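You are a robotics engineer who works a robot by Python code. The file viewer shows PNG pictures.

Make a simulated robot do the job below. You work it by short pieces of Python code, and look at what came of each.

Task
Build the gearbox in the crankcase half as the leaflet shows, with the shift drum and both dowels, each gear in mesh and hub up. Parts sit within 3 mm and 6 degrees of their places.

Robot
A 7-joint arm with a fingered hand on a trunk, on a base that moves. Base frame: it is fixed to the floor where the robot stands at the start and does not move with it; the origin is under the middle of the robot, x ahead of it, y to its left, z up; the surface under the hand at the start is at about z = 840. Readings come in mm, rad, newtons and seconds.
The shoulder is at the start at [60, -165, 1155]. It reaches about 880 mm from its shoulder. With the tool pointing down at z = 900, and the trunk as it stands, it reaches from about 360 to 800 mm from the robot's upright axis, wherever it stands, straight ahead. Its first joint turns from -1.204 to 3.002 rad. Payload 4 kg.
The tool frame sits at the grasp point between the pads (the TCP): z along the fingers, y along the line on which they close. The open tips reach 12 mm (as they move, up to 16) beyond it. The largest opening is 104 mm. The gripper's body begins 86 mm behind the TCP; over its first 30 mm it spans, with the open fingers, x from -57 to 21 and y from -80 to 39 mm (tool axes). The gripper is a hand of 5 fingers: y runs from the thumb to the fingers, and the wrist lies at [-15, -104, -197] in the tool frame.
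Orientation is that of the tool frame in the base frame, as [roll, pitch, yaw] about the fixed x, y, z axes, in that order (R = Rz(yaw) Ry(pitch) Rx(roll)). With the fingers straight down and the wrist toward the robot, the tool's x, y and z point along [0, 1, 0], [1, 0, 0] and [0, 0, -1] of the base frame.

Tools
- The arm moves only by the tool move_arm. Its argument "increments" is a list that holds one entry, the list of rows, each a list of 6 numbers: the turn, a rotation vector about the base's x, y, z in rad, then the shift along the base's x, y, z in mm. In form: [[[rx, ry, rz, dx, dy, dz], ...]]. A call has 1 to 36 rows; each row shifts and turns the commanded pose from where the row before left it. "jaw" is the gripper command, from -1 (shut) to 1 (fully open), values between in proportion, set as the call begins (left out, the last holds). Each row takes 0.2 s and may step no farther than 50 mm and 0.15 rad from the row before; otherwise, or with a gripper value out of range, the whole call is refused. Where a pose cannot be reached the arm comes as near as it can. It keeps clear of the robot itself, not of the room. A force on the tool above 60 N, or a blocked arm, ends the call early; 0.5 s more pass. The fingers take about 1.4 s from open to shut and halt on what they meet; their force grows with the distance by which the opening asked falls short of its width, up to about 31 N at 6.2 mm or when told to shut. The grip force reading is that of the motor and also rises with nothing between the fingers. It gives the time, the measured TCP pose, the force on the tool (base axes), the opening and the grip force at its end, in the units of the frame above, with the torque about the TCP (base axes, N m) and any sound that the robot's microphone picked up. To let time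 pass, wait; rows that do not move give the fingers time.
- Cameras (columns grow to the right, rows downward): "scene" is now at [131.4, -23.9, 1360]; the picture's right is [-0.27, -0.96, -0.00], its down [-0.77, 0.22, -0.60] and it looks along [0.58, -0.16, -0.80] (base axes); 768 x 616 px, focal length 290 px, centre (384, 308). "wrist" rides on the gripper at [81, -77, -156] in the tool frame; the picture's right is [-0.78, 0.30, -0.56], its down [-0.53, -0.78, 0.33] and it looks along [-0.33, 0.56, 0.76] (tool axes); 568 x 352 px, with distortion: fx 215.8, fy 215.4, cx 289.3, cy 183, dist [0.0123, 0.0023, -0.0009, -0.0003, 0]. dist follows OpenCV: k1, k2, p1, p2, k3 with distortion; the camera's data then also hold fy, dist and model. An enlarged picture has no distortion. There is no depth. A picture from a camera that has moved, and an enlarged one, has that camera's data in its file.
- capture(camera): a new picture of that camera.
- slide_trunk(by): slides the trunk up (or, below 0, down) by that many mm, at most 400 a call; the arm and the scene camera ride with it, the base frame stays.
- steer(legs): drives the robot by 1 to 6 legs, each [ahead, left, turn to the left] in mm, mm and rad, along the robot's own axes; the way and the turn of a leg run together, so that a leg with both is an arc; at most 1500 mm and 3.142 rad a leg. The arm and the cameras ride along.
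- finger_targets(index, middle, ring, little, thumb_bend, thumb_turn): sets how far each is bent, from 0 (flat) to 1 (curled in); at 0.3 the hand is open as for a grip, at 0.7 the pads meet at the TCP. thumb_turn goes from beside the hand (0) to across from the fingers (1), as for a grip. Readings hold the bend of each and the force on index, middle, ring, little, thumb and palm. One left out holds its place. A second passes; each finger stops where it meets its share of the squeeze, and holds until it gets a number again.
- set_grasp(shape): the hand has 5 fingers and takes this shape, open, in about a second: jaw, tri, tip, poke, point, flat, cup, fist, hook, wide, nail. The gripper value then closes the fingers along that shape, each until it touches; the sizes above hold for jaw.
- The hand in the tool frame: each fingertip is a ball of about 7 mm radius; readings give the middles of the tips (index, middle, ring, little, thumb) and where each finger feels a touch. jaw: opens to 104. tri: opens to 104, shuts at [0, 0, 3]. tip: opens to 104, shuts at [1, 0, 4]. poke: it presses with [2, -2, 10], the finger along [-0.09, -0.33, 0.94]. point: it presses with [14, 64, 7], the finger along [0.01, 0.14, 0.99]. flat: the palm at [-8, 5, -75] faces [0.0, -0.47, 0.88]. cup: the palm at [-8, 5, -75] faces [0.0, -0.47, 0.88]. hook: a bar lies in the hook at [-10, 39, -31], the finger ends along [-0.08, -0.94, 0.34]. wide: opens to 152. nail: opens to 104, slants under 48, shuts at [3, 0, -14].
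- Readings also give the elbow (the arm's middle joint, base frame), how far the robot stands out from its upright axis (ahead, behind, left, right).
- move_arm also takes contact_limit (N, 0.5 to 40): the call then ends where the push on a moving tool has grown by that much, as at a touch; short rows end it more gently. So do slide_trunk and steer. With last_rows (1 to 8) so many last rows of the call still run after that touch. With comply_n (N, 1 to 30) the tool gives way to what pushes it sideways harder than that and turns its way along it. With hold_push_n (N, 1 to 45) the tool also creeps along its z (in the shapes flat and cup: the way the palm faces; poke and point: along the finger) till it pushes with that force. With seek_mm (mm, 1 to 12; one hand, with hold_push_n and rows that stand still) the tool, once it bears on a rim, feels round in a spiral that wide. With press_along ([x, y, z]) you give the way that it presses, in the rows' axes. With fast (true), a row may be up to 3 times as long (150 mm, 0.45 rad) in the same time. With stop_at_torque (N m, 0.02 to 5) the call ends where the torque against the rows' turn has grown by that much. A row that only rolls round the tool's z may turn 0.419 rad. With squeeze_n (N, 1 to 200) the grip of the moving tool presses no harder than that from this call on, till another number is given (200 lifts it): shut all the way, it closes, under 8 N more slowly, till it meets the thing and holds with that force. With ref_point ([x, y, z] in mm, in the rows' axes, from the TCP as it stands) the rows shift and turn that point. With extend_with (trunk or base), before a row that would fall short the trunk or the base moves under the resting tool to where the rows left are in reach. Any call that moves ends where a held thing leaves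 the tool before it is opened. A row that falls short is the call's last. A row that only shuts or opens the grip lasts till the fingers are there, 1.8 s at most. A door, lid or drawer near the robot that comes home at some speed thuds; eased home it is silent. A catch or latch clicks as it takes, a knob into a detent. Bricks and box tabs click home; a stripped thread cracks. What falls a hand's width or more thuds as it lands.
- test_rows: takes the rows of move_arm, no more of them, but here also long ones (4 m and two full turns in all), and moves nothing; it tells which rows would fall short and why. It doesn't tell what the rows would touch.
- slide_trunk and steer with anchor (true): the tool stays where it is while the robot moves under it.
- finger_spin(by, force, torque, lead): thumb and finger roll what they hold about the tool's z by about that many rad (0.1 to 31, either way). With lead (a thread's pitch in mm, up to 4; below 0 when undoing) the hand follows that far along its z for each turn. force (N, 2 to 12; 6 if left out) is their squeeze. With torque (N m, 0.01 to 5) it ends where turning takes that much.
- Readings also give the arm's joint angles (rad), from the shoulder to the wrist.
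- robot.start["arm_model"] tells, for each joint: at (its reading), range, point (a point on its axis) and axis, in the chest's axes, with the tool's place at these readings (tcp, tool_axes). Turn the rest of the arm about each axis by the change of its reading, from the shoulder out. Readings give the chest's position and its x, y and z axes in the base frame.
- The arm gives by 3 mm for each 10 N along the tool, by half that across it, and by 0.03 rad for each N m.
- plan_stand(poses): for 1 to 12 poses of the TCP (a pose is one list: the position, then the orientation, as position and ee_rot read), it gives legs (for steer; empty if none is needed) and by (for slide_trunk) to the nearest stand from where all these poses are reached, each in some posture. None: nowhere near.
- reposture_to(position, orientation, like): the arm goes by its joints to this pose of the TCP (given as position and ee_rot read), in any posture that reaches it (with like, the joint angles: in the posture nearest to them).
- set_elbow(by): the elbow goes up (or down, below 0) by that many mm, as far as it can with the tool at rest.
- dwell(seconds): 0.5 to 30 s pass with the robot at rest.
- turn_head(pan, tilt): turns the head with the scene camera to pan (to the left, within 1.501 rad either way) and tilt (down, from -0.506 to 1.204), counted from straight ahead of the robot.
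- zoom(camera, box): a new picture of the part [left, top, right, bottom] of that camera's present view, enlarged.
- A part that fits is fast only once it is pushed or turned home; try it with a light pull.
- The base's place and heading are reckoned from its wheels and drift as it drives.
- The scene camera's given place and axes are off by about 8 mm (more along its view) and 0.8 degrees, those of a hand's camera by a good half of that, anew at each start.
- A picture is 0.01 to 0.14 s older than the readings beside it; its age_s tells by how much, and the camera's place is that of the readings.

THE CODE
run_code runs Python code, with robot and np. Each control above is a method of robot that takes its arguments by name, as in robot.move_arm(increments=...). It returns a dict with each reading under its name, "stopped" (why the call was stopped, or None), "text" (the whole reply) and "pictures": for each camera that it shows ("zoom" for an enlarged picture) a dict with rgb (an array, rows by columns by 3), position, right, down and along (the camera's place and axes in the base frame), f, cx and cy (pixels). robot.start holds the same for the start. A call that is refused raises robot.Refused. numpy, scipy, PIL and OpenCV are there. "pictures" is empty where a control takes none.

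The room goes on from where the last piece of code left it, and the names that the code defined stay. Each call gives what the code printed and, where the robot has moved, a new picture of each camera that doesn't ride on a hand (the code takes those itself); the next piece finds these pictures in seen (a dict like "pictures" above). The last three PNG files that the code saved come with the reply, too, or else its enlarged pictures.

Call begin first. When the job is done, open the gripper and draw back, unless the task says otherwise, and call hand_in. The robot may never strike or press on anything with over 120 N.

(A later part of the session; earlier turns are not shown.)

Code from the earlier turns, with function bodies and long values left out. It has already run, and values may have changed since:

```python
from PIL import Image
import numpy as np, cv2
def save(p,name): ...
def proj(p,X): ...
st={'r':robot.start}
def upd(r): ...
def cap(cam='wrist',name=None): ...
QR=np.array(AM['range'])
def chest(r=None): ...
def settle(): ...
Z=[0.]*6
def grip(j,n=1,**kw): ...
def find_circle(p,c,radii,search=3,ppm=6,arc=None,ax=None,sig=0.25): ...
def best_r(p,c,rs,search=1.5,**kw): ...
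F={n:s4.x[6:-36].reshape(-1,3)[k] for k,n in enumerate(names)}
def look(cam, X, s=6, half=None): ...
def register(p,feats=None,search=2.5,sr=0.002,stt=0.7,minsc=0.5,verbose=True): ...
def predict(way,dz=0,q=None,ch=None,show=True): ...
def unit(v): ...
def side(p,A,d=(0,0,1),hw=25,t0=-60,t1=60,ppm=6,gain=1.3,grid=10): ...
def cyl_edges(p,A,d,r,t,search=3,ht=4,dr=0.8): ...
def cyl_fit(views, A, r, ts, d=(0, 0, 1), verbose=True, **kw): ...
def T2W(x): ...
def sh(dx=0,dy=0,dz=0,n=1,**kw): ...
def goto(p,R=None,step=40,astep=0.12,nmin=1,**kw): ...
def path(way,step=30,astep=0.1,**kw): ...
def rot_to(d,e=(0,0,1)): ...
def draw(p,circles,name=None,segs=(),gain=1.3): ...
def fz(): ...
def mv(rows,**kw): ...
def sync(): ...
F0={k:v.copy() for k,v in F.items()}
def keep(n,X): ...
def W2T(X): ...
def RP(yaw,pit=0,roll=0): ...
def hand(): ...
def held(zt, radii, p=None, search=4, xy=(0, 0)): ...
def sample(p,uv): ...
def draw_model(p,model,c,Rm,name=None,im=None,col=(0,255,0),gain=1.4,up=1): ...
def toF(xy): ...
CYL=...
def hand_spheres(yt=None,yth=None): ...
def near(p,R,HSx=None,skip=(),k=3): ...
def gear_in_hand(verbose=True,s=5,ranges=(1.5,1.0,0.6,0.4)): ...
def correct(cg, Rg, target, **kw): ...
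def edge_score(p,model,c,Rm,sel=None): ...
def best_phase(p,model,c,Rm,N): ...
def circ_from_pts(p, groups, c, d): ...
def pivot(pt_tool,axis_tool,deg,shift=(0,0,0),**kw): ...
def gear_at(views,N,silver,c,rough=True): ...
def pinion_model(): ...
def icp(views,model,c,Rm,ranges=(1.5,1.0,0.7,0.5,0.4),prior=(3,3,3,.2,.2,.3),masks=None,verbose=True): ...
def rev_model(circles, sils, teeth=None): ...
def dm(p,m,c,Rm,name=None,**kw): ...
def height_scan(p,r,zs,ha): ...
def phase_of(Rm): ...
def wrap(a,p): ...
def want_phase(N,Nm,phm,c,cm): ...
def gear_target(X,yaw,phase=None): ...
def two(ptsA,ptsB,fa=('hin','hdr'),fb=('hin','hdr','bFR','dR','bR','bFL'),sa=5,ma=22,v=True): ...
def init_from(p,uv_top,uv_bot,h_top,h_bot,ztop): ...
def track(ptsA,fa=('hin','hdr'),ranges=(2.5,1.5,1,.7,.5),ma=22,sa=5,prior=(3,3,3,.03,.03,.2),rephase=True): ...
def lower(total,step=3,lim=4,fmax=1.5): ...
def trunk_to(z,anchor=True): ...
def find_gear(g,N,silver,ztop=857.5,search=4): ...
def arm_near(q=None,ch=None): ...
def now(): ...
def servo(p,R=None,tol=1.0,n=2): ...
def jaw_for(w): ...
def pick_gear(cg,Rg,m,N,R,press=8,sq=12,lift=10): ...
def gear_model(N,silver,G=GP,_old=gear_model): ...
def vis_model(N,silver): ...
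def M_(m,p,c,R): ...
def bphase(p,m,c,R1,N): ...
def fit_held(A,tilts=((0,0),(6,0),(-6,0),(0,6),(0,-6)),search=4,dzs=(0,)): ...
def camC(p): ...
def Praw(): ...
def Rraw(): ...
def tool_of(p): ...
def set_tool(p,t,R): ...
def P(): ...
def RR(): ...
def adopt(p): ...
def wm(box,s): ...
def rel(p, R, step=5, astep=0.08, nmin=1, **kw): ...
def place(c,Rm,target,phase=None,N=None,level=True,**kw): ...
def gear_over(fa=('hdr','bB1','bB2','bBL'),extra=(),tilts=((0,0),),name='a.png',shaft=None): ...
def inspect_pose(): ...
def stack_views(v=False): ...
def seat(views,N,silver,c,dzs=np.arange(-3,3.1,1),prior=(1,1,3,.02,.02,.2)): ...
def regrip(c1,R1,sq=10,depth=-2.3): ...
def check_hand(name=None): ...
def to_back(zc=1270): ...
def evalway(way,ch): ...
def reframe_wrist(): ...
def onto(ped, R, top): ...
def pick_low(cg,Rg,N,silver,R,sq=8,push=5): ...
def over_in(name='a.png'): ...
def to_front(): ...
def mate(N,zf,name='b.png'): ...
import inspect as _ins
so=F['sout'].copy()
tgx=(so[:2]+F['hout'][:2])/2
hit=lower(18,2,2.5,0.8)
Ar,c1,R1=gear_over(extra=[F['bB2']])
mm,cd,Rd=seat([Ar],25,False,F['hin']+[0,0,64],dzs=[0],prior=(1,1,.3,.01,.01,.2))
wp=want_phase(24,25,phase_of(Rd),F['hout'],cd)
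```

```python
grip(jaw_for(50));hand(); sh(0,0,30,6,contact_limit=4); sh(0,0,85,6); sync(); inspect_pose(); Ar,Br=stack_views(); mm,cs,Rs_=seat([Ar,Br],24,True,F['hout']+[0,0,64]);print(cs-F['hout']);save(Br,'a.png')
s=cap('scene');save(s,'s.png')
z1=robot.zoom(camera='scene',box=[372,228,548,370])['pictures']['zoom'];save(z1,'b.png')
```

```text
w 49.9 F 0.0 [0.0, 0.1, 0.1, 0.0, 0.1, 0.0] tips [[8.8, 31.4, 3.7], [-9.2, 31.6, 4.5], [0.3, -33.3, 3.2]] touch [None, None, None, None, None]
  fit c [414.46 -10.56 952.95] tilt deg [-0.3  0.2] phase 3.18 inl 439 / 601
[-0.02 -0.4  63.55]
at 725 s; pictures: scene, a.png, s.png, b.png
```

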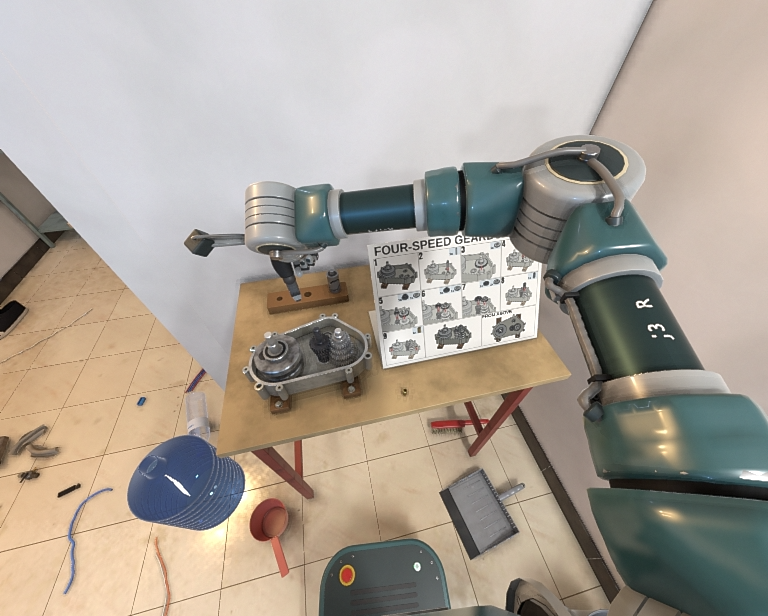

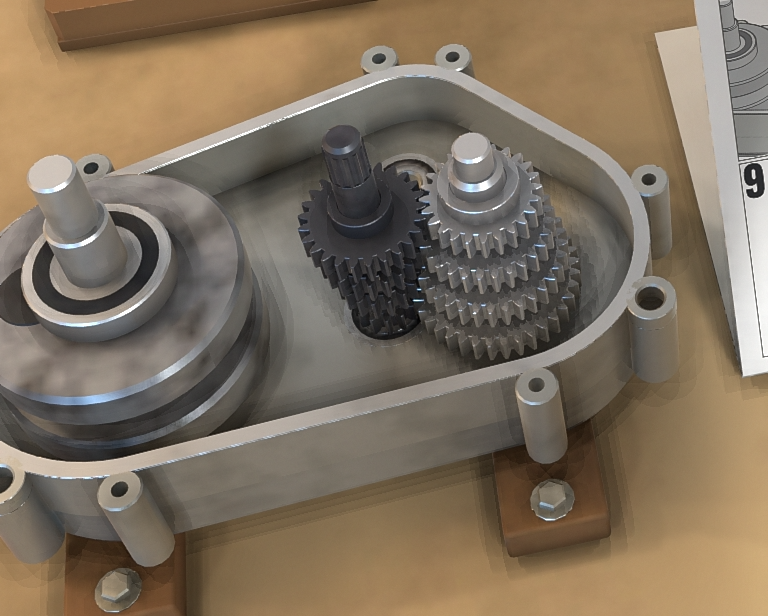

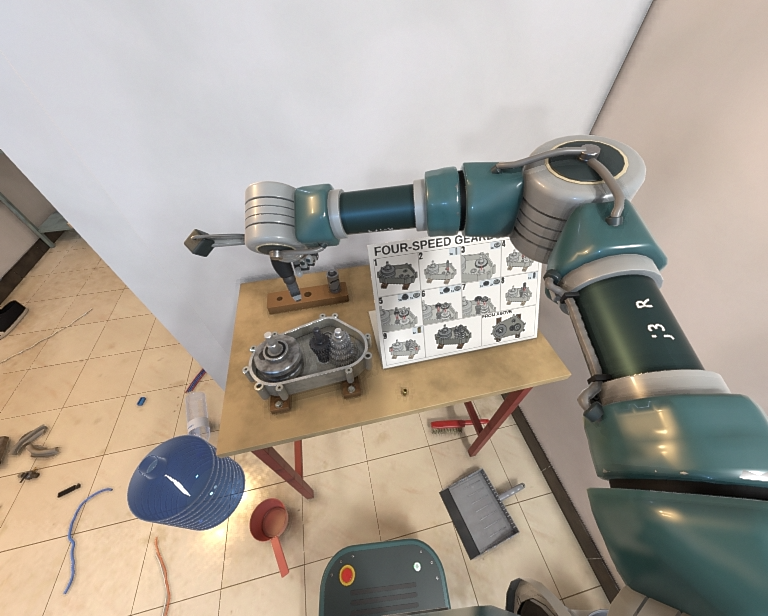

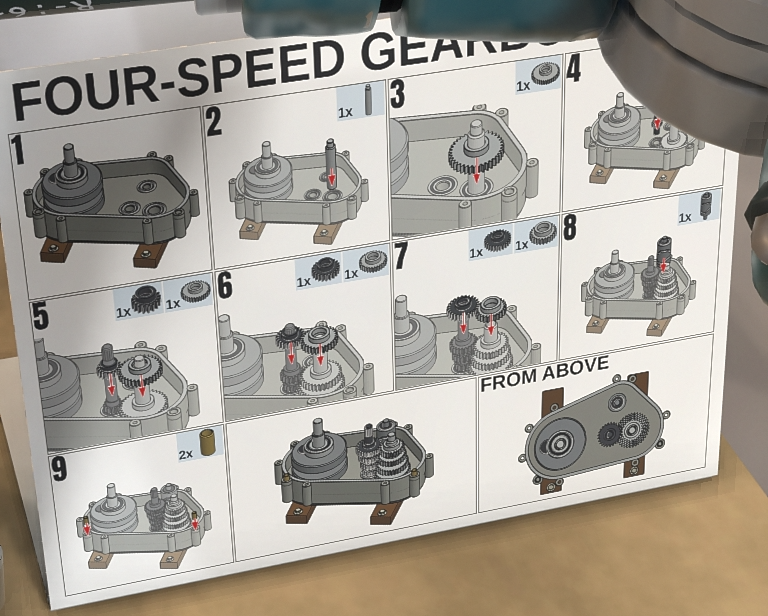

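```python
sync();goto([335,60,1090],RP(0));x,y,h=st['r']['robot x, y, heading']
r=upd(robot.steer(legs=[[20-x,-66-y,-h]]));sync();print(r['stopped'],r['robot x, y, heading'],P());now()
upd(robot.turn_head(pan=-0.1,tilt=0.95));sync();goto([435,0,1090],RP(0));settle();reframe_wrist()
goto([440,130,1100],RP(0));settle();now()
D=look('scene',[F['tdr']+[0,0,5],F['tdr']-[0,0,100]],6,22);save(D,'a.png')
s=cap('scene');print(proj(s,np.array([[520,-470,1000],[440,-300,900],[430,-140,890]])))
```

```text
None [22.6, -68.2, -0.006] [ 464.5   54.  1089.6]
q [1.815, 0.155, -1.719, 1.993, -2.019, 1.55, -1.271] elbow [409.2, -270.2, 1346.6] clear [106. 265.] [(238, 'in'), (240, 'cshaft')]
frame [-0.25 -0.6  -2.02] n 8 res [0.  0.1 0.1 0.2 0.  0.1 0.1 0.1]
q [1.78, -0.072, -1.639, 1.831, -2.004, 1.649, -1.243] elbow [409.9, -193.6, 1337.2] clear [186. 279.] [(243, 'cshaft'), (264, 'in')]
[[549.24 280.7 ]
 [470.27 343.54]
 [399.15 356.37]]
at 732 s; pictures: scene, a.png
```

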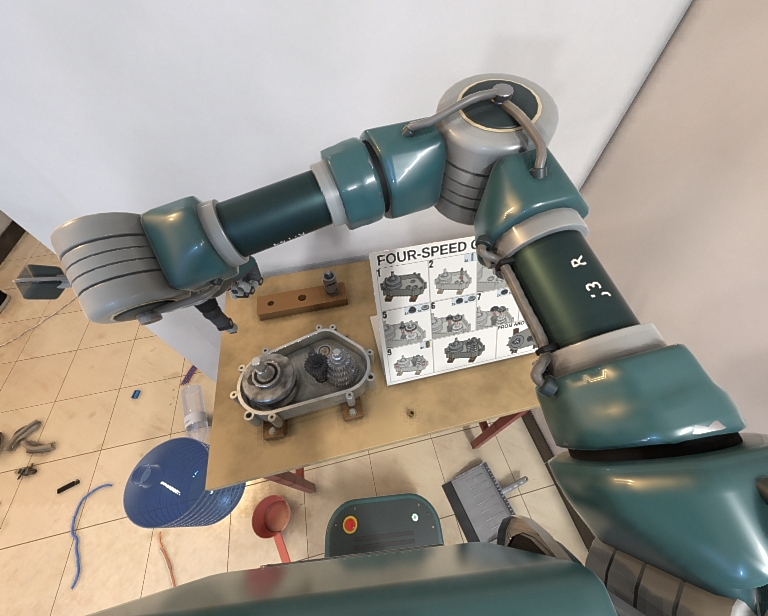

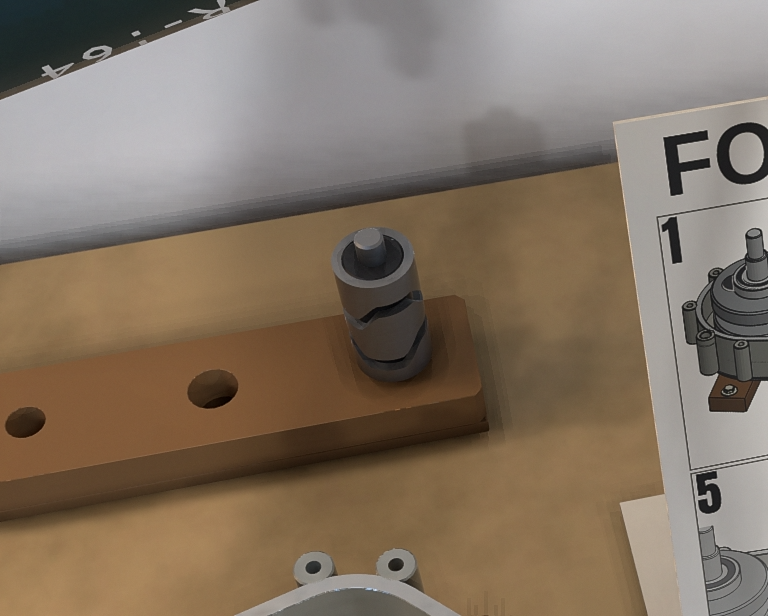

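```python
CYL['g25']=(F0['hin'][0],F0['hin'][1],23.3,953.5);CYL['g24']=(F0['hout'][0],F0['hout'][1],22.4,953.5);CYL['h25']=(F0['hin'][0],F0['hin'][1],11.6,961.5);CYL['h24']=(F0['hout'][0],F0['hout'][1],14.8,961.5)
td=F['tdr'];hd=F['hdr'];print(td,hd)
for yw in(-30,-45,-60,-75,-90):
    R=RP(yw);H=hand_spheres(30,-30)
    print(yw,'pick',near([td[0],td[1],928],R,H,skip=('drum',),k=2),'place',near([hd[0],hd[1],951],R,H,k=4))
    print('   ',evalway([([560,60,1060],R),([td[0],td[1],1000],R),([td[0],td[1],928],R),([td[0],td[1],1030],R),([hd[0],hd[1],1030],R),([hd[0],hd[1],951],R)],chest()))
```

```text
[651.21  13.92 943.  ] [466.45  27.59 889.4 ]
-30 pick [(50.0, 0, 'stand7'), (50.3, 0, 'stand6')] place [(2.5, 8, 'g25'), (3.8, 11, 'in'), (9.1, 9, 'h25'), (20.1, 0, 'rim')]
    (np.float64(0.0), 41, np.float64(0.2), 'elbow ymin', -251, 'zmin', 1229)
-45 pick [(50.0, 0, 'stand7'), (50.3, 8, 'stand5')] place [(9.2, 8, 'g25'), (15.0, 12, 'in'), (17.7, 9, 'h25'), (20.2, 0, 'rim')]
    (np.float64(0.0), 44, np.float64(0.09), 'elbow ymin', -228, 'zmin', 1224)
-60 pick [(50.0, 0, 'stand7'), (50.3, 8, 'stand5')] place [(14.0, 14, 'outtip'), (16.8, 8, 'g25'), (19.5, 18, 'in'), (20.5, 0, 'rim')]
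    (np.float64(0.0), 47, np.float64(0.02), 'elbow ymin', -208, 'zmin', 1216)
-75 pick [(42.6, 24, 'wall'), (50.0, 0, 'stand7')] place [(9.1, 14, 'outtip'), (11.5, 16, 'in'), (20.0, 14, 'out'), (20.7, 0, 'rim')]
    (np.float64(0.0), 50, np.float64(0.01), 'elbow ymin', -191, 'zmin', 1208)
-90 pick [(21.7, 24, 'wall'), (50.0, 0, 'stand7')] place [(4.5, 16, 'in'), (10.7, 14, 'outtip'), (14.8, 4, 'g24'), (16.8, 13, 'out')]
    (np.float64(17.4), 51, np.float64(0.01), 'elbow ymin', -188, 'zmin', 1190)
at 732 s; pictures: none, as the robot has not moved
```

```python
print(QR)
R=RP(-48)
predict([([560,60,1060],R),([td[0],td[1],1000],R),([td[0],td[1],928],R),([td[0],td[1],1030],R),([hd[0],hd[1],1030],R),([hd[0],hd[1],951],R)])
sync();path([([560,60,1070],R),([td[0]-5,td[1],985],R)],jaw=jaw_for(54));settle();now()
A=look('wrist',[td,td-[0,0,80]],6,30);save(A,'a.png')
print(best_r(A,td-[0,0,11],np.arange(15,18.6,0.25),search=4),find_circle(A,td-[0,0,11],[17],4),best_r(A,td,np.arange(3,7,0.25),search=4))
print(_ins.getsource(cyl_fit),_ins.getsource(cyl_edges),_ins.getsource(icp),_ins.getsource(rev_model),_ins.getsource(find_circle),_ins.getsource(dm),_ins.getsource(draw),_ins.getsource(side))
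```

```text
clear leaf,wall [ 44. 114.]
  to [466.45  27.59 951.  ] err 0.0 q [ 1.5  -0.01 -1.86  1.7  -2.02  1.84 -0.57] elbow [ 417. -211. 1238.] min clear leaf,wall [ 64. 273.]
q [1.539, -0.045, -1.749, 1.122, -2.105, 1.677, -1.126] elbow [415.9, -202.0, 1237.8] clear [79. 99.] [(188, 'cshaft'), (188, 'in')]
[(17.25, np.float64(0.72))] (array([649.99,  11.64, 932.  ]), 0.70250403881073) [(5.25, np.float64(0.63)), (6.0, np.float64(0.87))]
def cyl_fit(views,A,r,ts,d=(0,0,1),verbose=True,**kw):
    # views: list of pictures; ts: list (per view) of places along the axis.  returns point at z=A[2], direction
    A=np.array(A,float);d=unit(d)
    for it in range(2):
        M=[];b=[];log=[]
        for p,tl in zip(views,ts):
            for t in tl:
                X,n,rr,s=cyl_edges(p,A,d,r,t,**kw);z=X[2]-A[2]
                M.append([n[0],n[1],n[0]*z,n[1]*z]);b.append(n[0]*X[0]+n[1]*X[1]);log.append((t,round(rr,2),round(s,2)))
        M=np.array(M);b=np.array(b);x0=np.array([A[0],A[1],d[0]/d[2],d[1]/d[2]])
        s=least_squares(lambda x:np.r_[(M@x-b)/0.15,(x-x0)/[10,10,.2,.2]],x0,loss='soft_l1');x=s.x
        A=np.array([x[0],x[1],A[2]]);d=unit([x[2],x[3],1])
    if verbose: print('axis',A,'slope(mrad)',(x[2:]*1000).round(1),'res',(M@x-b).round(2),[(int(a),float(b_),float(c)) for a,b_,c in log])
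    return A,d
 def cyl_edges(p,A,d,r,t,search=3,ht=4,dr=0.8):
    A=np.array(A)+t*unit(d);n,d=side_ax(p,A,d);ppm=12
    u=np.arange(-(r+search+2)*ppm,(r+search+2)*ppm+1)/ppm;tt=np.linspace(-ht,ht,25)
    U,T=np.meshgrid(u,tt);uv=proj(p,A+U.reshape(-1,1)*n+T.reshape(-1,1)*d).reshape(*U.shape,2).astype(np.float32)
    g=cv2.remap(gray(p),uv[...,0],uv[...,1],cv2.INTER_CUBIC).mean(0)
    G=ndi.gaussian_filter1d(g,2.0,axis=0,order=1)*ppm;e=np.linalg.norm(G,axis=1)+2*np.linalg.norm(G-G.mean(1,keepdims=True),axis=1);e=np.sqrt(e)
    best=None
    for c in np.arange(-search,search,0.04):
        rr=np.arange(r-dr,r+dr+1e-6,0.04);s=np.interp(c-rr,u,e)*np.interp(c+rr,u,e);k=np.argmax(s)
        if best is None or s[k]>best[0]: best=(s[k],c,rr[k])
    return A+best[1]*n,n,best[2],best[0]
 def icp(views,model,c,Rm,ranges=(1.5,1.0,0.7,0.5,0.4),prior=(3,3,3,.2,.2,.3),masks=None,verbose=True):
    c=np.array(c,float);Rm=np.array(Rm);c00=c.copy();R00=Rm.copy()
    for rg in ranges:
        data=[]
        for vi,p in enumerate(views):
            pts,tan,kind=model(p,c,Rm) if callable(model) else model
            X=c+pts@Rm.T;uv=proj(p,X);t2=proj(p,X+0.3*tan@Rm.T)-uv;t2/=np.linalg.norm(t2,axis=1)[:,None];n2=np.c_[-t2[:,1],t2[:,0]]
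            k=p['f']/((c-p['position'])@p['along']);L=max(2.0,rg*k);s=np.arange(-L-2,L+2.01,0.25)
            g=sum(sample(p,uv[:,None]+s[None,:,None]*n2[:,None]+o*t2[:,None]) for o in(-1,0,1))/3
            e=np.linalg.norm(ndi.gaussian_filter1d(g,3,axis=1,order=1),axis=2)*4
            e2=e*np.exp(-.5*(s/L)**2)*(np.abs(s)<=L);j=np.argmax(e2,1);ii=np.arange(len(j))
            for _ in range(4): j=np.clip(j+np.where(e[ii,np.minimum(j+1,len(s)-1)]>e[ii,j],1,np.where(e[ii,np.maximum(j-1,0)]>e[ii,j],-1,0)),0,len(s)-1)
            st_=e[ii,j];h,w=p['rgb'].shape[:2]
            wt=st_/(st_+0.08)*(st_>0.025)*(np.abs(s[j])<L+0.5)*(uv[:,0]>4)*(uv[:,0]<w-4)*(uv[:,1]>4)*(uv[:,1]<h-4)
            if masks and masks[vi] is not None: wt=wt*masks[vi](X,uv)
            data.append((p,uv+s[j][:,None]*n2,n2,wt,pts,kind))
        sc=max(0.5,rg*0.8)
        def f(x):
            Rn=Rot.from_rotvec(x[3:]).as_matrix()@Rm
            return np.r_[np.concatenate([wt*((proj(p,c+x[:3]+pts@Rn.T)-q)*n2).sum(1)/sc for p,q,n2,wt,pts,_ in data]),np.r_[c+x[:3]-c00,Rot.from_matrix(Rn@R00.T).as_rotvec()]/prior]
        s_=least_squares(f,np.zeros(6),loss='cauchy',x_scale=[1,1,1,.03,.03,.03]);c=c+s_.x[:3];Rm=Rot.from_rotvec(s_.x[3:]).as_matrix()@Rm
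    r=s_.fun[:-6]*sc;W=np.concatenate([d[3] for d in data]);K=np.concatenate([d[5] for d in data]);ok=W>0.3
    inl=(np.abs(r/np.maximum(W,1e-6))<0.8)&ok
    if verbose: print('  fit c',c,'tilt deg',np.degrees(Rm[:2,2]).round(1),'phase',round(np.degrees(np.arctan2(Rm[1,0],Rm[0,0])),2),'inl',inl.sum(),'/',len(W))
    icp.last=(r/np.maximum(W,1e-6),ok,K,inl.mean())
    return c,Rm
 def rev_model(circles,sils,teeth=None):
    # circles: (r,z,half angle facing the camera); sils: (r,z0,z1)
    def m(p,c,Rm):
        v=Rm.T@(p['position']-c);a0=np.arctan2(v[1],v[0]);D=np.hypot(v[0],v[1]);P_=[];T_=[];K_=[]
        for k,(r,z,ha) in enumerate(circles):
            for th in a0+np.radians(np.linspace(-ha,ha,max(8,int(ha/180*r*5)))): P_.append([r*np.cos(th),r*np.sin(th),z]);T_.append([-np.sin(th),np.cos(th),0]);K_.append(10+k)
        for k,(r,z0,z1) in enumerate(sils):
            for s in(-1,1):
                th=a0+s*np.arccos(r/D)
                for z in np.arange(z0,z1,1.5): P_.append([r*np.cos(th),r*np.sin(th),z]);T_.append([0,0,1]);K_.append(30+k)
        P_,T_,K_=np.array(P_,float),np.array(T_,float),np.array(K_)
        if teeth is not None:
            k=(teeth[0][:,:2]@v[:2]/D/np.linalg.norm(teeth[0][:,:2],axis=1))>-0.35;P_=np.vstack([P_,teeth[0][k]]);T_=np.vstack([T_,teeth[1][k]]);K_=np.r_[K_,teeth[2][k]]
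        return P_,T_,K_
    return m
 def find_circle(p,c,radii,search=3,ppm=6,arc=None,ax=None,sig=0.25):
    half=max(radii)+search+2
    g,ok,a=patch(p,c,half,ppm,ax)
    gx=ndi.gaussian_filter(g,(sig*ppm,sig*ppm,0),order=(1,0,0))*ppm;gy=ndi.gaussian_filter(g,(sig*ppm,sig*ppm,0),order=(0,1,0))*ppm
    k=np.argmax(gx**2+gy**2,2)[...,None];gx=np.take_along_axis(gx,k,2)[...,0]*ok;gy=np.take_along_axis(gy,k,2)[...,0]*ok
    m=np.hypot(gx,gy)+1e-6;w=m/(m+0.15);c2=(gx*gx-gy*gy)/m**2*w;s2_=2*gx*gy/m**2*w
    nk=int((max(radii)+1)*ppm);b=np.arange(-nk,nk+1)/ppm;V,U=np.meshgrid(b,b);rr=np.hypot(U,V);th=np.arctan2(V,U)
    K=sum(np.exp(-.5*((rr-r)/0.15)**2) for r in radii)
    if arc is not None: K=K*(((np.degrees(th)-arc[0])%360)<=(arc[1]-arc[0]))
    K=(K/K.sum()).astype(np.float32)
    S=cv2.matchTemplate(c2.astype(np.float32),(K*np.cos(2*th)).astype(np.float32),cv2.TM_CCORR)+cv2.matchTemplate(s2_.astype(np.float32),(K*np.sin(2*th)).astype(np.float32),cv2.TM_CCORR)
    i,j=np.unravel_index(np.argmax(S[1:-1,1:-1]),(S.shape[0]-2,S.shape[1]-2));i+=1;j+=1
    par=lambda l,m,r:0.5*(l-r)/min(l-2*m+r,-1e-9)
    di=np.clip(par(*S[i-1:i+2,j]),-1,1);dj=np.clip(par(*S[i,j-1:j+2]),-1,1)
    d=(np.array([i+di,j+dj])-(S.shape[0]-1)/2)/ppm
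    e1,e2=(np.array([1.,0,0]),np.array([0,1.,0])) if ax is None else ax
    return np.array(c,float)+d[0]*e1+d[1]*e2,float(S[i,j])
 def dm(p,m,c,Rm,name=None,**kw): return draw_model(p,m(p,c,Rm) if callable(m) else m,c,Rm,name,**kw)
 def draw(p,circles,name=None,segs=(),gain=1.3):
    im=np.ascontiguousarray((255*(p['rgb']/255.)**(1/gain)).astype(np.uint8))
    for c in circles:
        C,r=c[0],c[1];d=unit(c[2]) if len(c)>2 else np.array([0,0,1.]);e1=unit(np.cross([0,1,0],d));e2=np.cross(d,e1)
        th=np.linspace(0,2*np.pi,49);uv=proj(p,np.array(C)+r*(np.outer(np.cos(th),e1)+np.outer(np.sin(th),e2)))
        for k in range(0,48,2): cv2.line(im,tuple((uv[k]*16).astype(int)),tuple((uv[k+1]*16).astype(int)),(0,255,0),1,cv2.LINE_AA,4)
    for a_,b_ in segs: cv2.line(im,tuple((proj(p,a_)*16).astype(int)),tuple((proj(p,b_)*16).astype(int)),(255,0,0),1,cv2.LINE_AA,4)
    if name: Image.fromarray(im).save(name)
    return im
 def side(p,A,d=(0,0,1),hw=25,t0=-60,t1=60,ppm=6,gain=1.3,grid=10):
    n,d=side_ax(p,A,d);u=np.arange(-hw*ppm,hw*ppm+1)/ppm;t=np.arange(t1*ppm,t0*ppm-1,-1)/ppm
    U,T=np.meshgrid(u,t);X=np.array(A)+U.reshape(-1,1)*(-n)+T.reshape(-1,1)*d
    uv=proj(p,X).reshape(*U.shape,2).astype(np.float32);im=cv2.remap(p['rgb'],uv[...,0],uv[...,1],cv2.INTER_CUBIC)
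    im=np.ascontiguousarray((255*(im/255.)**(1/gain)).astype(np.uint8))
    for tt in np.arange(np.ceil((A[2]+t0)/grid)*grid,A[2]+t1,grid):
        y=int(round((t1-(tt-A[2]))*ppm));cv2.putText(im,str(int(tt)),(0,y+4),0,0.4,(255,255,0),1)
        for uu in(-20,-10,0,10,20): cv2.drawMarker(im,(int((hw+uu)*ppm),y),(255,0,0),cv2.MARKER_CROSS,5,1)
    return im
at 737 s; pictures: scene, a.png
```

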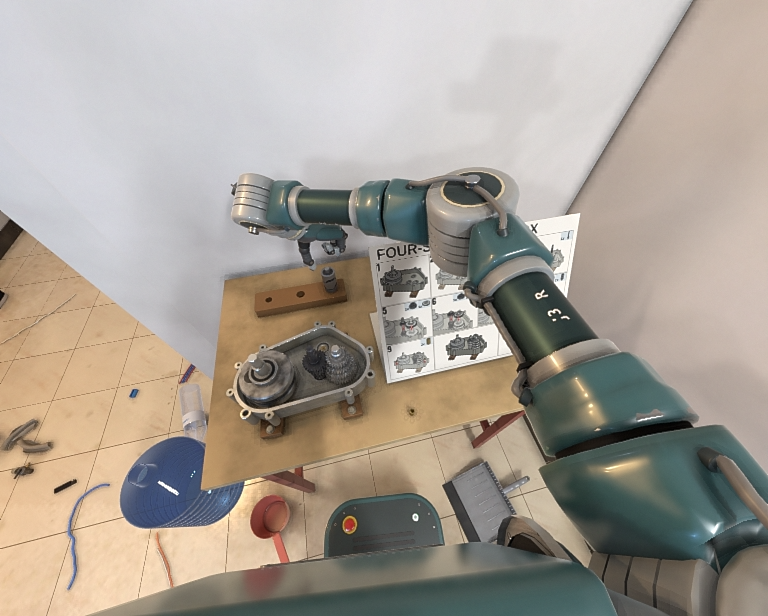

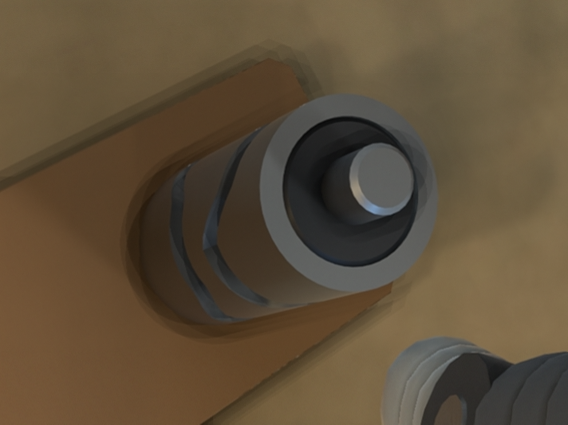

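```python
c,sc=find_circle(A,td-[0,0,11],[17.1],4)
print(best_r(A,c,np.arange(11.5,15,0.1),search=1),best_r(A,c,np.arange(16.5,17.8,0.1),search=1))
for zt in np.arange(940,948,1.):
    cc,s_=find_circle(A,np.r_[c[:2],zt],[6.0],3);print(zt,(cc-c)[:2].round(2),round(s_,2))
for zb in np.arange(860,873,2.):
    cc,s_=find_circle(A,np.r_[c[:2],zb],[17.1],3,arc=(-30,110));print(zb,(cc-c)[:2].round(2),round(s_,2))
MD=rev_model([(17.1,0,180),(13.2,0,180),(6,11,180)],[(17.1,-62,-2)])
cD,RD=icp([A],MD,c,np.eye(3),prior=(2,2,.3,.01,.01,.01));dm(A,MD,cD,RD,'a.png',gain=1.8)
```

```text
[(12.2, np.float64(0.67)), (13.1, np.float64(0.86)), (14.6, np.float64(0.44))] [(17.1, np.float64(0.73))]
940.0 [-0.08 -1.67] 0.85
941.0 [-0.06 -1.11] 0.86
942.0 [-0.04 -0.56] 0.86
943.0 [-0.01  0.01] 0.87
944.0 [0.01 0.56] 0.87
945.0 [0.03 1.13] 0.87
946.0 [0.05 1.69] 0.86
947.0 [0.07 2.25] 0.85
860.0 [1.84 0.47] 0.52
862.0 [1.77 1.1 ] 0.52
864.0 [1.71 1.82] 0.53
866.0 [1.65 2.45] 0.53
868.0 [1.59 3.09] 0.53
870.0 [1.52 3.8 ] 0.54
872.0 [0.03 0.79] 0.53
  fit c [649.98  11.88 932.44] tilt deg [-0.  -0.4] phase -0.0 inl 204 / 261
at 737 s; pictures: a.png
```

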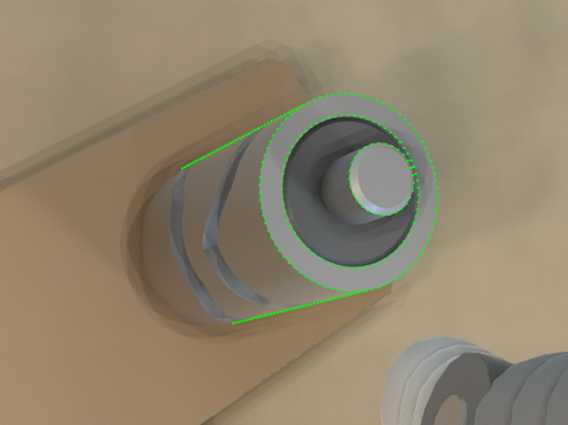

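```python
R=RP(-48);tgt=np.r_[cD[:2],cD[2]-4.5]-R@[0,0.95,0]
rel(tgt,R,step=8,contact_limit=4);grip(jaw_for(38));hand()
A=look('wrist',[T2W([0,0,-15]),T2W([0,0,65])],5,30);c1,R1=icp([A],MD,cD,RD,prior=(2,2,2,.01,.01,.01));print(W2T(c1));dm(A,MD,c1,R1,'a.png',gain=1.8);now()
```

```text
w 38.6 F 0.0 [0.0, 0.1, 0.0, 0.0, 0.1, 0.1] tips [[8.9, 27.0, 4.4], [-8.8, 26.4, 4.1], [0.4, -27.3, 2.5]] touch [None, None, None, None, None]
  fit c [651.09  11.94 931.55] tilt deg [-0.  -0.1] phase 0.0 inl 170 / 261
[-0.37  1.56 -4.29]
q [1.405, -0.073, -1.716, 1.035, -2.243, 1.646, -1.138] elbow [413.6, -190.9, 1191.2] clear [40. 95.] [(143, 'in'), (151, 'cshaft')]
at 741 s; pictures: scene, a.png
```

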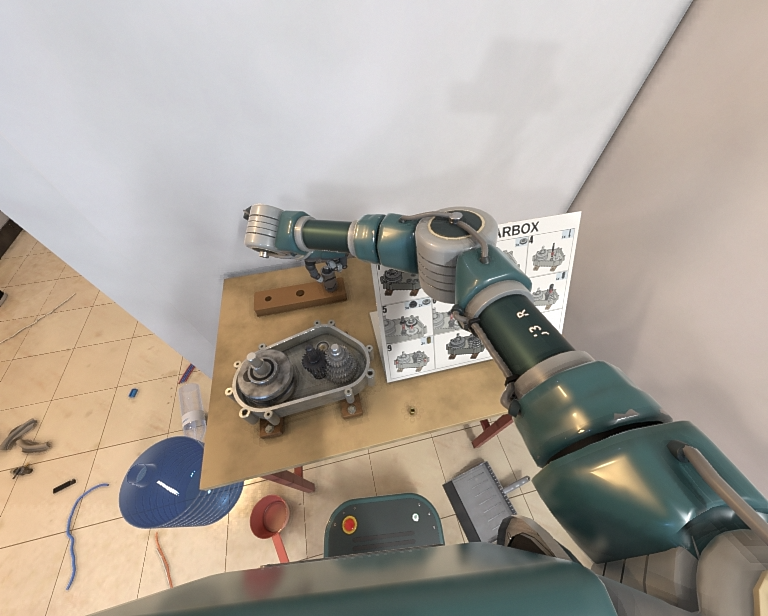

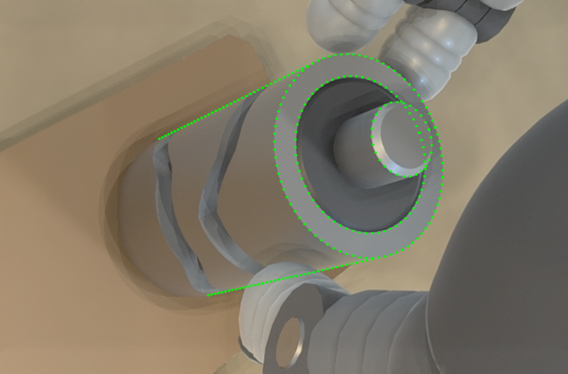

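```python
grip(-1,squeeze_n=16);print(fz());hand()
def drum_fit(name='a.png',extra=(),reg=None,s=5):
    A=look('wrist',[T2W([0,0,-15]),T2W([0,0,85])]+list(extra),s,30)
    if reg: A=adopt(register(A,reg,minsc=0.55,verbose=False))
    c1,R1=icp([A],MD,T2W(DH['c']),RR()@DH['R'],ranges=(2,1.5,1,.7,.5,.4),prior=(3,3,3,.1,.1,.01));DH.update(c=W2T(c1),R=RR().T@R1)
    print('  in hand',DH['c'],np.degrees(DH['R'][:2,2]).round(1));dm(A,MD,c1,R1,name,gain=1.8);return A,c1,R1
DH=dict(c=W2T(c1),R=RR().T@R1)
A,c1,R1=drum_fit()
for i in range(4):
    r=sh(0,0,8,3,contact_limit=9);print(P(),fz())
    if r['stopped']: break
hand();A,c1,R1=drum_fit()
```

```text
[0.11 0.46 0.07]
  w 26.9 F 15.8 [7.1, 6.4, 0.0, 0.1, 14.3, 0.1] tips [[7.4, 20.1, 4.0], [-9.0, 19.3, 4.6], [-0.4, -22.1, 2.8]] touch [[7.3, 15.8, 4.7], [-7.4, 14.1, 4.5], None, None, [-0.2, -17.0, 3.2]]
  fit c [651.55  11.73 931.65] tilt deg [ 0.3 -0.3] phase -0.06 inl 166 / 261
  in hand [-0.19  2.14 -4.69] [-0.2  0.7]
[649.6  13.3 934.6] [ 0.25 -0.07 -2.7 ]
[650.2  12.7 942.3] [ 0.03 -0.27 -2.6 ]
[649.9  13.6 951.3] [ 0.06 -0.11 -2.85]
[649.9  12.2 958.8] [-0.18 -0.05 -2.89]
  w 26.1 F 15.6 [8.4, 7.2, 0.0, 0.0, 14.9, 0.0] tips [[9.0, 19.2, 4.3], [-8.4, 18.4, 3.9], [-0.4, -22.1, 2.8]] touch [[6.8, 16.2, 3.7], [-7.1, 14.9, 3.6], None, None, [-0.2, -17.3, 2.7]]
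  fit c [651.62  10.46 962.69] tilt deg [-0.4 -1.3] phase -0.04 inl 152 / 261
  in hand [-0.23  2.24 -4.33] [-1.5  0.9]
at 750 s; pictures: scene, a.png
```

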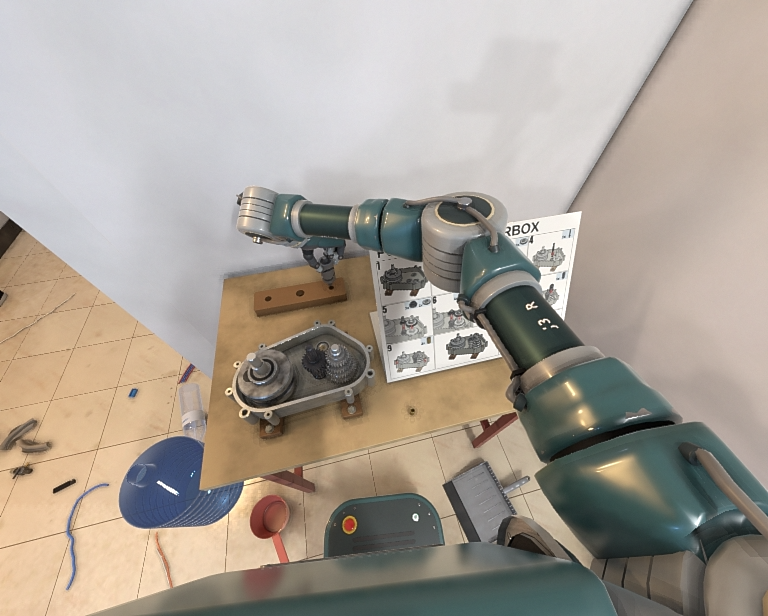

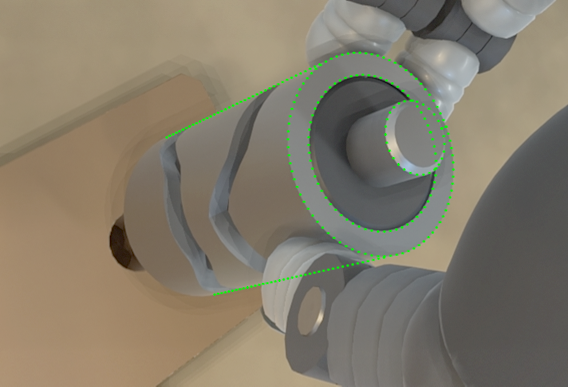

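```python
sh(0,0,65,6);sync();goto([580,40,1030],RP(-48),step=20);settle();hand();now()
A,c1,R1=drum_fit()
B=look('scene',[c1+[0,0,15],c1-[0,0,95],F['hdr'],F['bB1'],F['bB2'],F['bBL']],6,16);Br=register(B,('bB1','bB2','bBL','bR'),minsc=0.47,verbose=True)
Image.fromarray(side(Br,c1,R1[:,2],hw=28,t0=-110,t1=15,ppm=5,gain=1.5)).save('b.png');save(Br,'c.png')
```

```text
w 25.7 F 16.5 [7.6, 7.1, 0.1, 0.0, 14.6, 0.0] tips [[9.0, 19.2, 4.3], [-8.9, 19.0, 4.6], [0.4, -21.7, 3.4]] touch [[7.5, 16.5, 3.3], [-6.8, 13.9, 3.5], None, None, [-0.3, -16.3, 2.6]]
q [1.566, -0.037, -1.616, 1.358, -2.101, 1.902, -0.995] elbow [419.1, -204.2, 1245.8] clear [ 69. 162.] [(190, 'cshaft'), (204, 'in')]
  fit c [ 582.92   37.93 1034.84] tilt deg [ 0.2 -1.5] phase 0.38 inl 176 / 261
  in hand [-0.44  2.63 -3.79] [-0.6  1.2]
   bB1 [-1.01 -0.43] 0.56
   bB2 [-1.22 -0.08] 0.56
   bBL [-1.71 -0.18] 0.65
  reg [0.8  0.04 2.4 ] [-0.2  -0.17  0.73] rms px 0.51
at 754 s; pictures: scene, a.png, b.png, c.png
```

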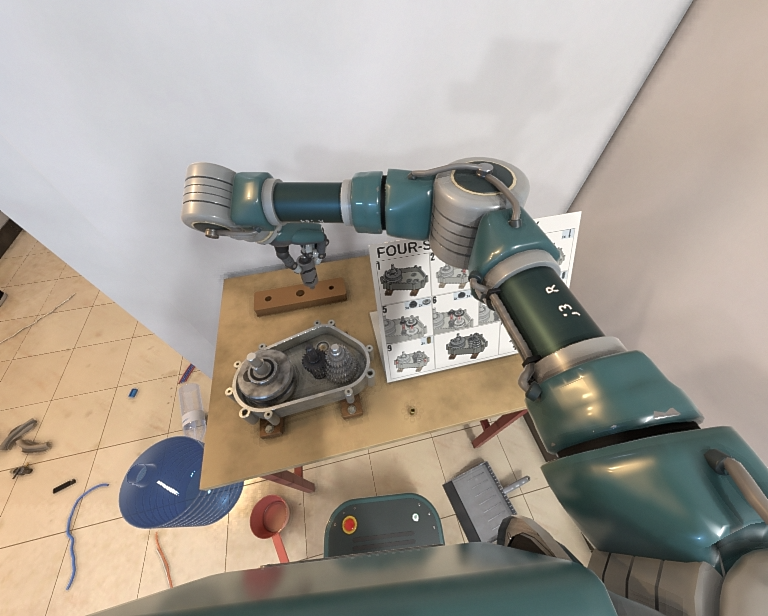

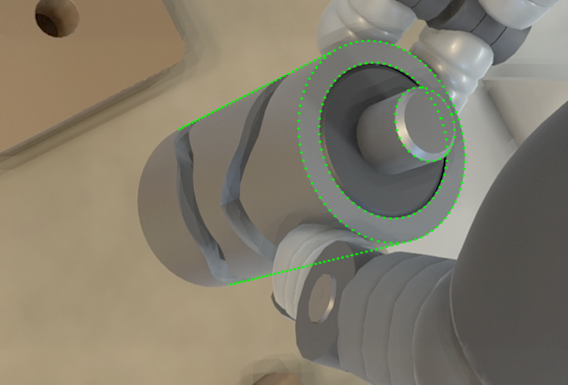

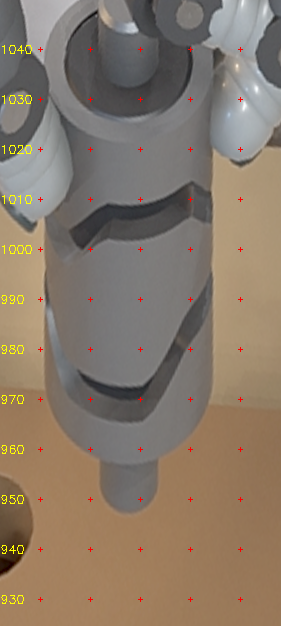

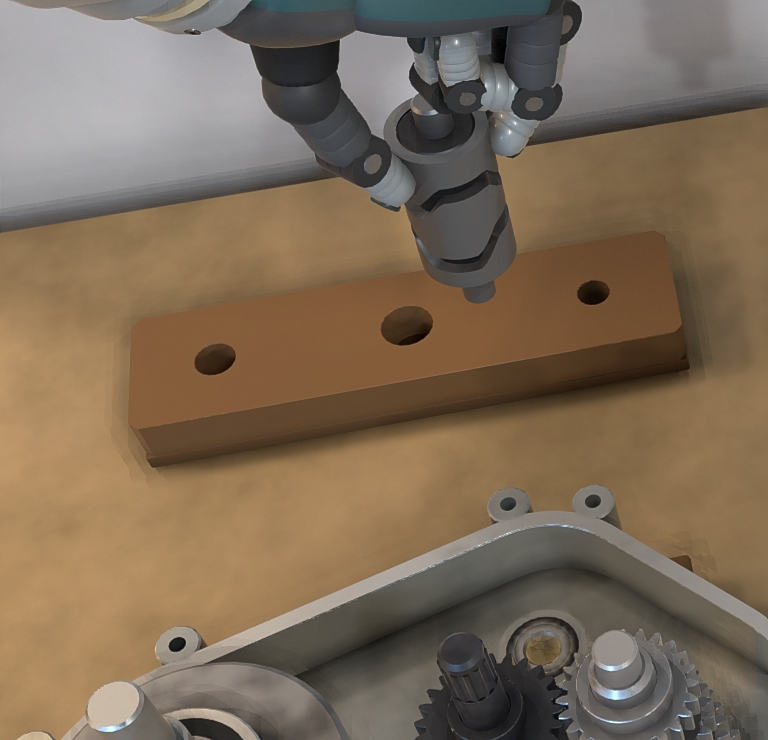

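```python
for L in(60,61,62,63,64,65,66,67):
    M2=rev_model([(17.1,0,180),(13.1,0,180),(6,11,180),(17.1,-L,75)],[(17.1,-L+1,-2)])
    cc,Rc=icp([A],M2,c1,R1,ranges=(2,1.5,1,.7,.5,.4),prior=(3,3,3,.1,.1,.01),verbose=False);print(L,cc,np.degrees(Rc[:2,2]).round(2),round(icp.last[3],3))
mv([Z]*2,jaw=-1,squeeze_n=21);hand()
Rt=rot_to(R1[:,2])@RR();pt=np.r_[hd[:2],1012]-Rt@DH['c']
sync();path([([520,35,1030],Rt),(pt+[0,0,18],Rt),(pt,Rt)],step=15);settle();hand();now()
```

```text
60 [ 582.94   38.55 1035.54] [ 0.33 -2.41] 0.629
61 [ 582.94   38.37 1035.33] [ 0.27 -2.06] 0.73
62 [ 582.93   38.18 1035.1 ] [ 0.25 -1.72] 0.803
63 [ 582.93   38.02 1034.92] [ 0.24 -1.38] 0.8
64 [ 582.92   37.84 1034.69] [ 0.24 -1.08] 0.781
65 [ 582.91   37.67 1034.47] [ 0.2  -0.76] 0.662
66 [ 582.9    37.53 1034.31] [ 0.16 -0.48] 0.582
67 [ 582.89   37.41 1034.2 ] [ 0.09 -0.11] 0.518
  w 25.0 F 20.7 [10.7, 11.0, 0.1, 0.0, 19.3, 0.0] tips [[7.6, 19.8, 4.5], [-8.4, 18.0, 3.3], [1.5, -21.8, 2.5]] touch [[5.6, 16.2, 3.6], [-6.9, 14.7, 3.0], None, None, [0.4, -17.3, 3.2]]
  w 23.1 F 20.9 [8.9, 9.1, 0.0, 0.0, 18.7, 0.0] tips [[9.1, 19.5, 4.3], [-9.7, 18.8, 3.9], [-1.0, -21.3, 2.8]] touch [[7.3, 14.7, 4.6], [-7.7, 13.7, 4.5], None, None, [-1.0, -16.9, 2.9]]
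q [1.496, -0.014, -1.765, 1.726, -2.023, 1.963, -0.592] elbow [417.8, -214.4, 1262.9] clear [ 67. 277.] [(147, 'cshaft'), (164, 'in')]
at 758 s; pictures: scene
```

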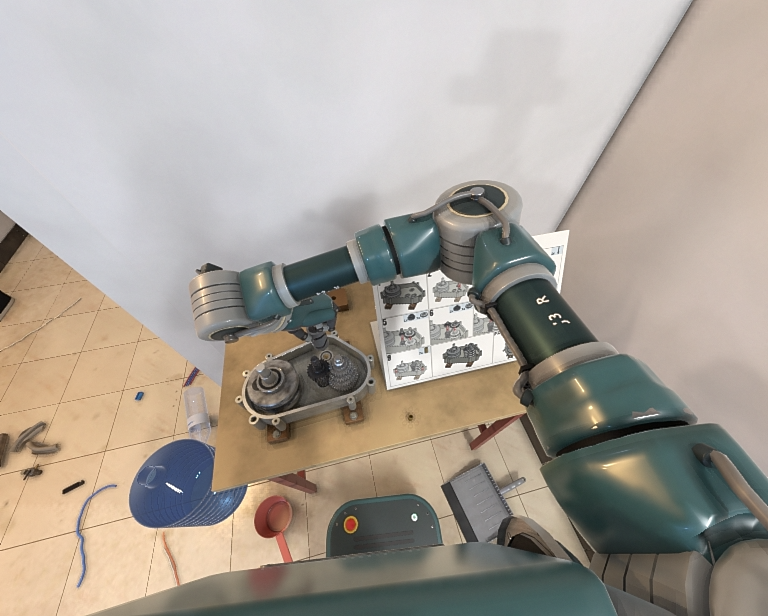

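```python
LD_=62.7
MD=rev_model([(17.1,0,180),(13.1,0,180),(6,11,180),(17.1,-LD_,75)],[(17.1,-LD_+1,-2)])
MDs=rev_model([(17.1,-LD_,75)],[(17.1,-LD_+1,-25),(6,-LD_-18,-LD_-12)])
def drum_two(v=True):
    A=look('wrist',[T2W([0,0,-15]),T2W([0,0,85]),F['hdr'],F['bB1'],F['bB2']],5,28);Ar=adopt(register(A,('hdr','bB1','bB2','bR'),minsc=0.55,verbose=v))
    B=look('scene',[F['hdr']+[0,0,110],F['hin'],F['bR'],F['bFR'],F['dR'],F['bBL'],F['bFL']],6,10);Br=register(B,('hdr','bFR','dR','bR','bFL','bBL'),minsc=0.47,verbose=v)
    c1,R1=icp([Ar],MD,T2W(DH['c']),RR()@DH['R'],ranges=(2,1.5,1,.7,.5,.4),prior=(3,3,3,.1,.1,.01));DH.update(c=W2T(c1),R=RR().T@R1)
    tip=c1-(LD_+20)*R1[:,2];print('in hand',DH['c'],'tip-hdr',tip-F['hdr'])
    dm(Ar,MD,c1,R1,'a.png',gain=1.6)
    im=draw(Br,[(tip,5),(tip+R1[:,2],6),(c1-LD_*R1[:,2],17.1),(F['hdr'],12.85)],gain=1.5);uv=proj(Br,F['hdr']+[0,0,40]).astype(int);im=im[max(0,uv[1]-170):uv[1]+170,max(0,uv[0]-170):uv[0]+170];Image.fromarray(cv2.resize(im,None,fx=2,fy=2,interpolation=cv2.INTER_CUBIC)).save('b.png')
    return Ar,Br,c1,R1,tip
Ar,Br,c1,R1,tip=drum_two()
```

```text
hdr [-1.19 -1.12] 0.74
   bB1 [-1.22 -1.01] 0.61
   bB2 [-1.09 -0.94] 0.56
   bR [-0.75 -1.  ] 0.21
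  reg [ 0.34 -1.38  1.69] [-0.75 -0.65 -0.5 ] rms px 0.17
   hdr [-1.3  -0.39] 0.71
   bFR [-1.33 -0.34] 0.49
   dR [-0.68 -0.39] 0.51
   bR [-1.21 -0.27] 0.59
   bFL [-1.51 -0.52] 0.62
   bBL [-1.81 -0.23] 0.63
  reg [ 0.95 -0.03  2.38] [-0.08 -0.22  0.53] rms px 0.42
  fit c [ 466.81   28.25 1011.62] tilt deg [1.2 1. ] phase 0.11 inl 193 / 295
in hand [-0.61  2.18 -3.87] tip-hdr [-1.37 -0.82 39.55]
at 758 s; pictures: a.png, b.png
```

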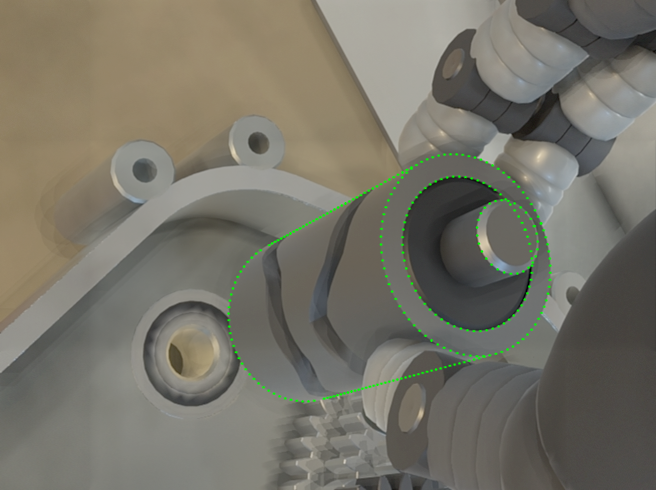

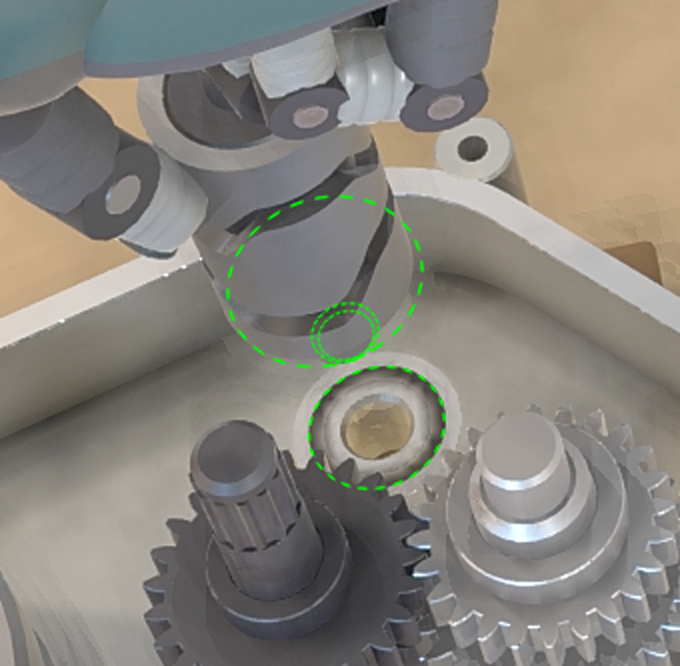

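```python
MDs=rev_model([(17.1,-LD_,80),(17.1,0,60)],[(17.1,-LD_+1,-28)])
def both(Ar,Br,c1,R1):
    M=lambda p,c,Rm:(MD if p is Ar else MDs)(p,c,Rm)
    c2,R2=icp([Ar,Br],M,c1,R1,ranges=(1.5,1,.7,.5),prior=(3,3,3,.1,.1,.01));tip=c2-(LD_+20)*R2[:,2];print('both: tip-hdr',tip-F['hdr']);return c2,R2,tip
c2,R2,tip2=both(Ar,Br,c1,R1)
place(c2,R2,np.r_[hd[:2],889.4+LD_+20+7],step=5,contact_limit=3);settle();hand()
Ar,Br,c1,R1,tip=drum_two(False);c2,R2,tip2=both(Ar,Br,c1,R1)
```

```text
fit c [ 466.85   28.92 1012.49] tilt deg [1.3 0.7] phase 0.09 inl 205 / 407
both: tip-hdr [-1.51  0.33 40.42]
  w 23.9 F 21.0 [10.7, 9.0, 0.0, 0.0, 18.8, 0.0] tips [[7.4, 20.2, 4.4], [-9.9, 17.5, 4.0], [-0.1, -21.9, 2.2]] touch [[6.3, 15.6, 3.8], [-7.8, 14.2, 3.5], None, None, [0.2, -17.1, 2.5]]
  fit c [466.35  26.12 976.95] tilt deg [-0.2  0.5] phase 0.11 inl 204 / 295
in hand [-0.59  2.14 -3.86] tip-hdr [ 0.13 -2.19  4.86]
  fit c [466.35  26.23 977.1 ] tilt deg [-0.1  0.5] phase 0.11 inl 227 / 407
both: tip-hdr [ 0.1  -2.09  5.  ]
at 760 s; pictures: scene, a.png, b.png
```

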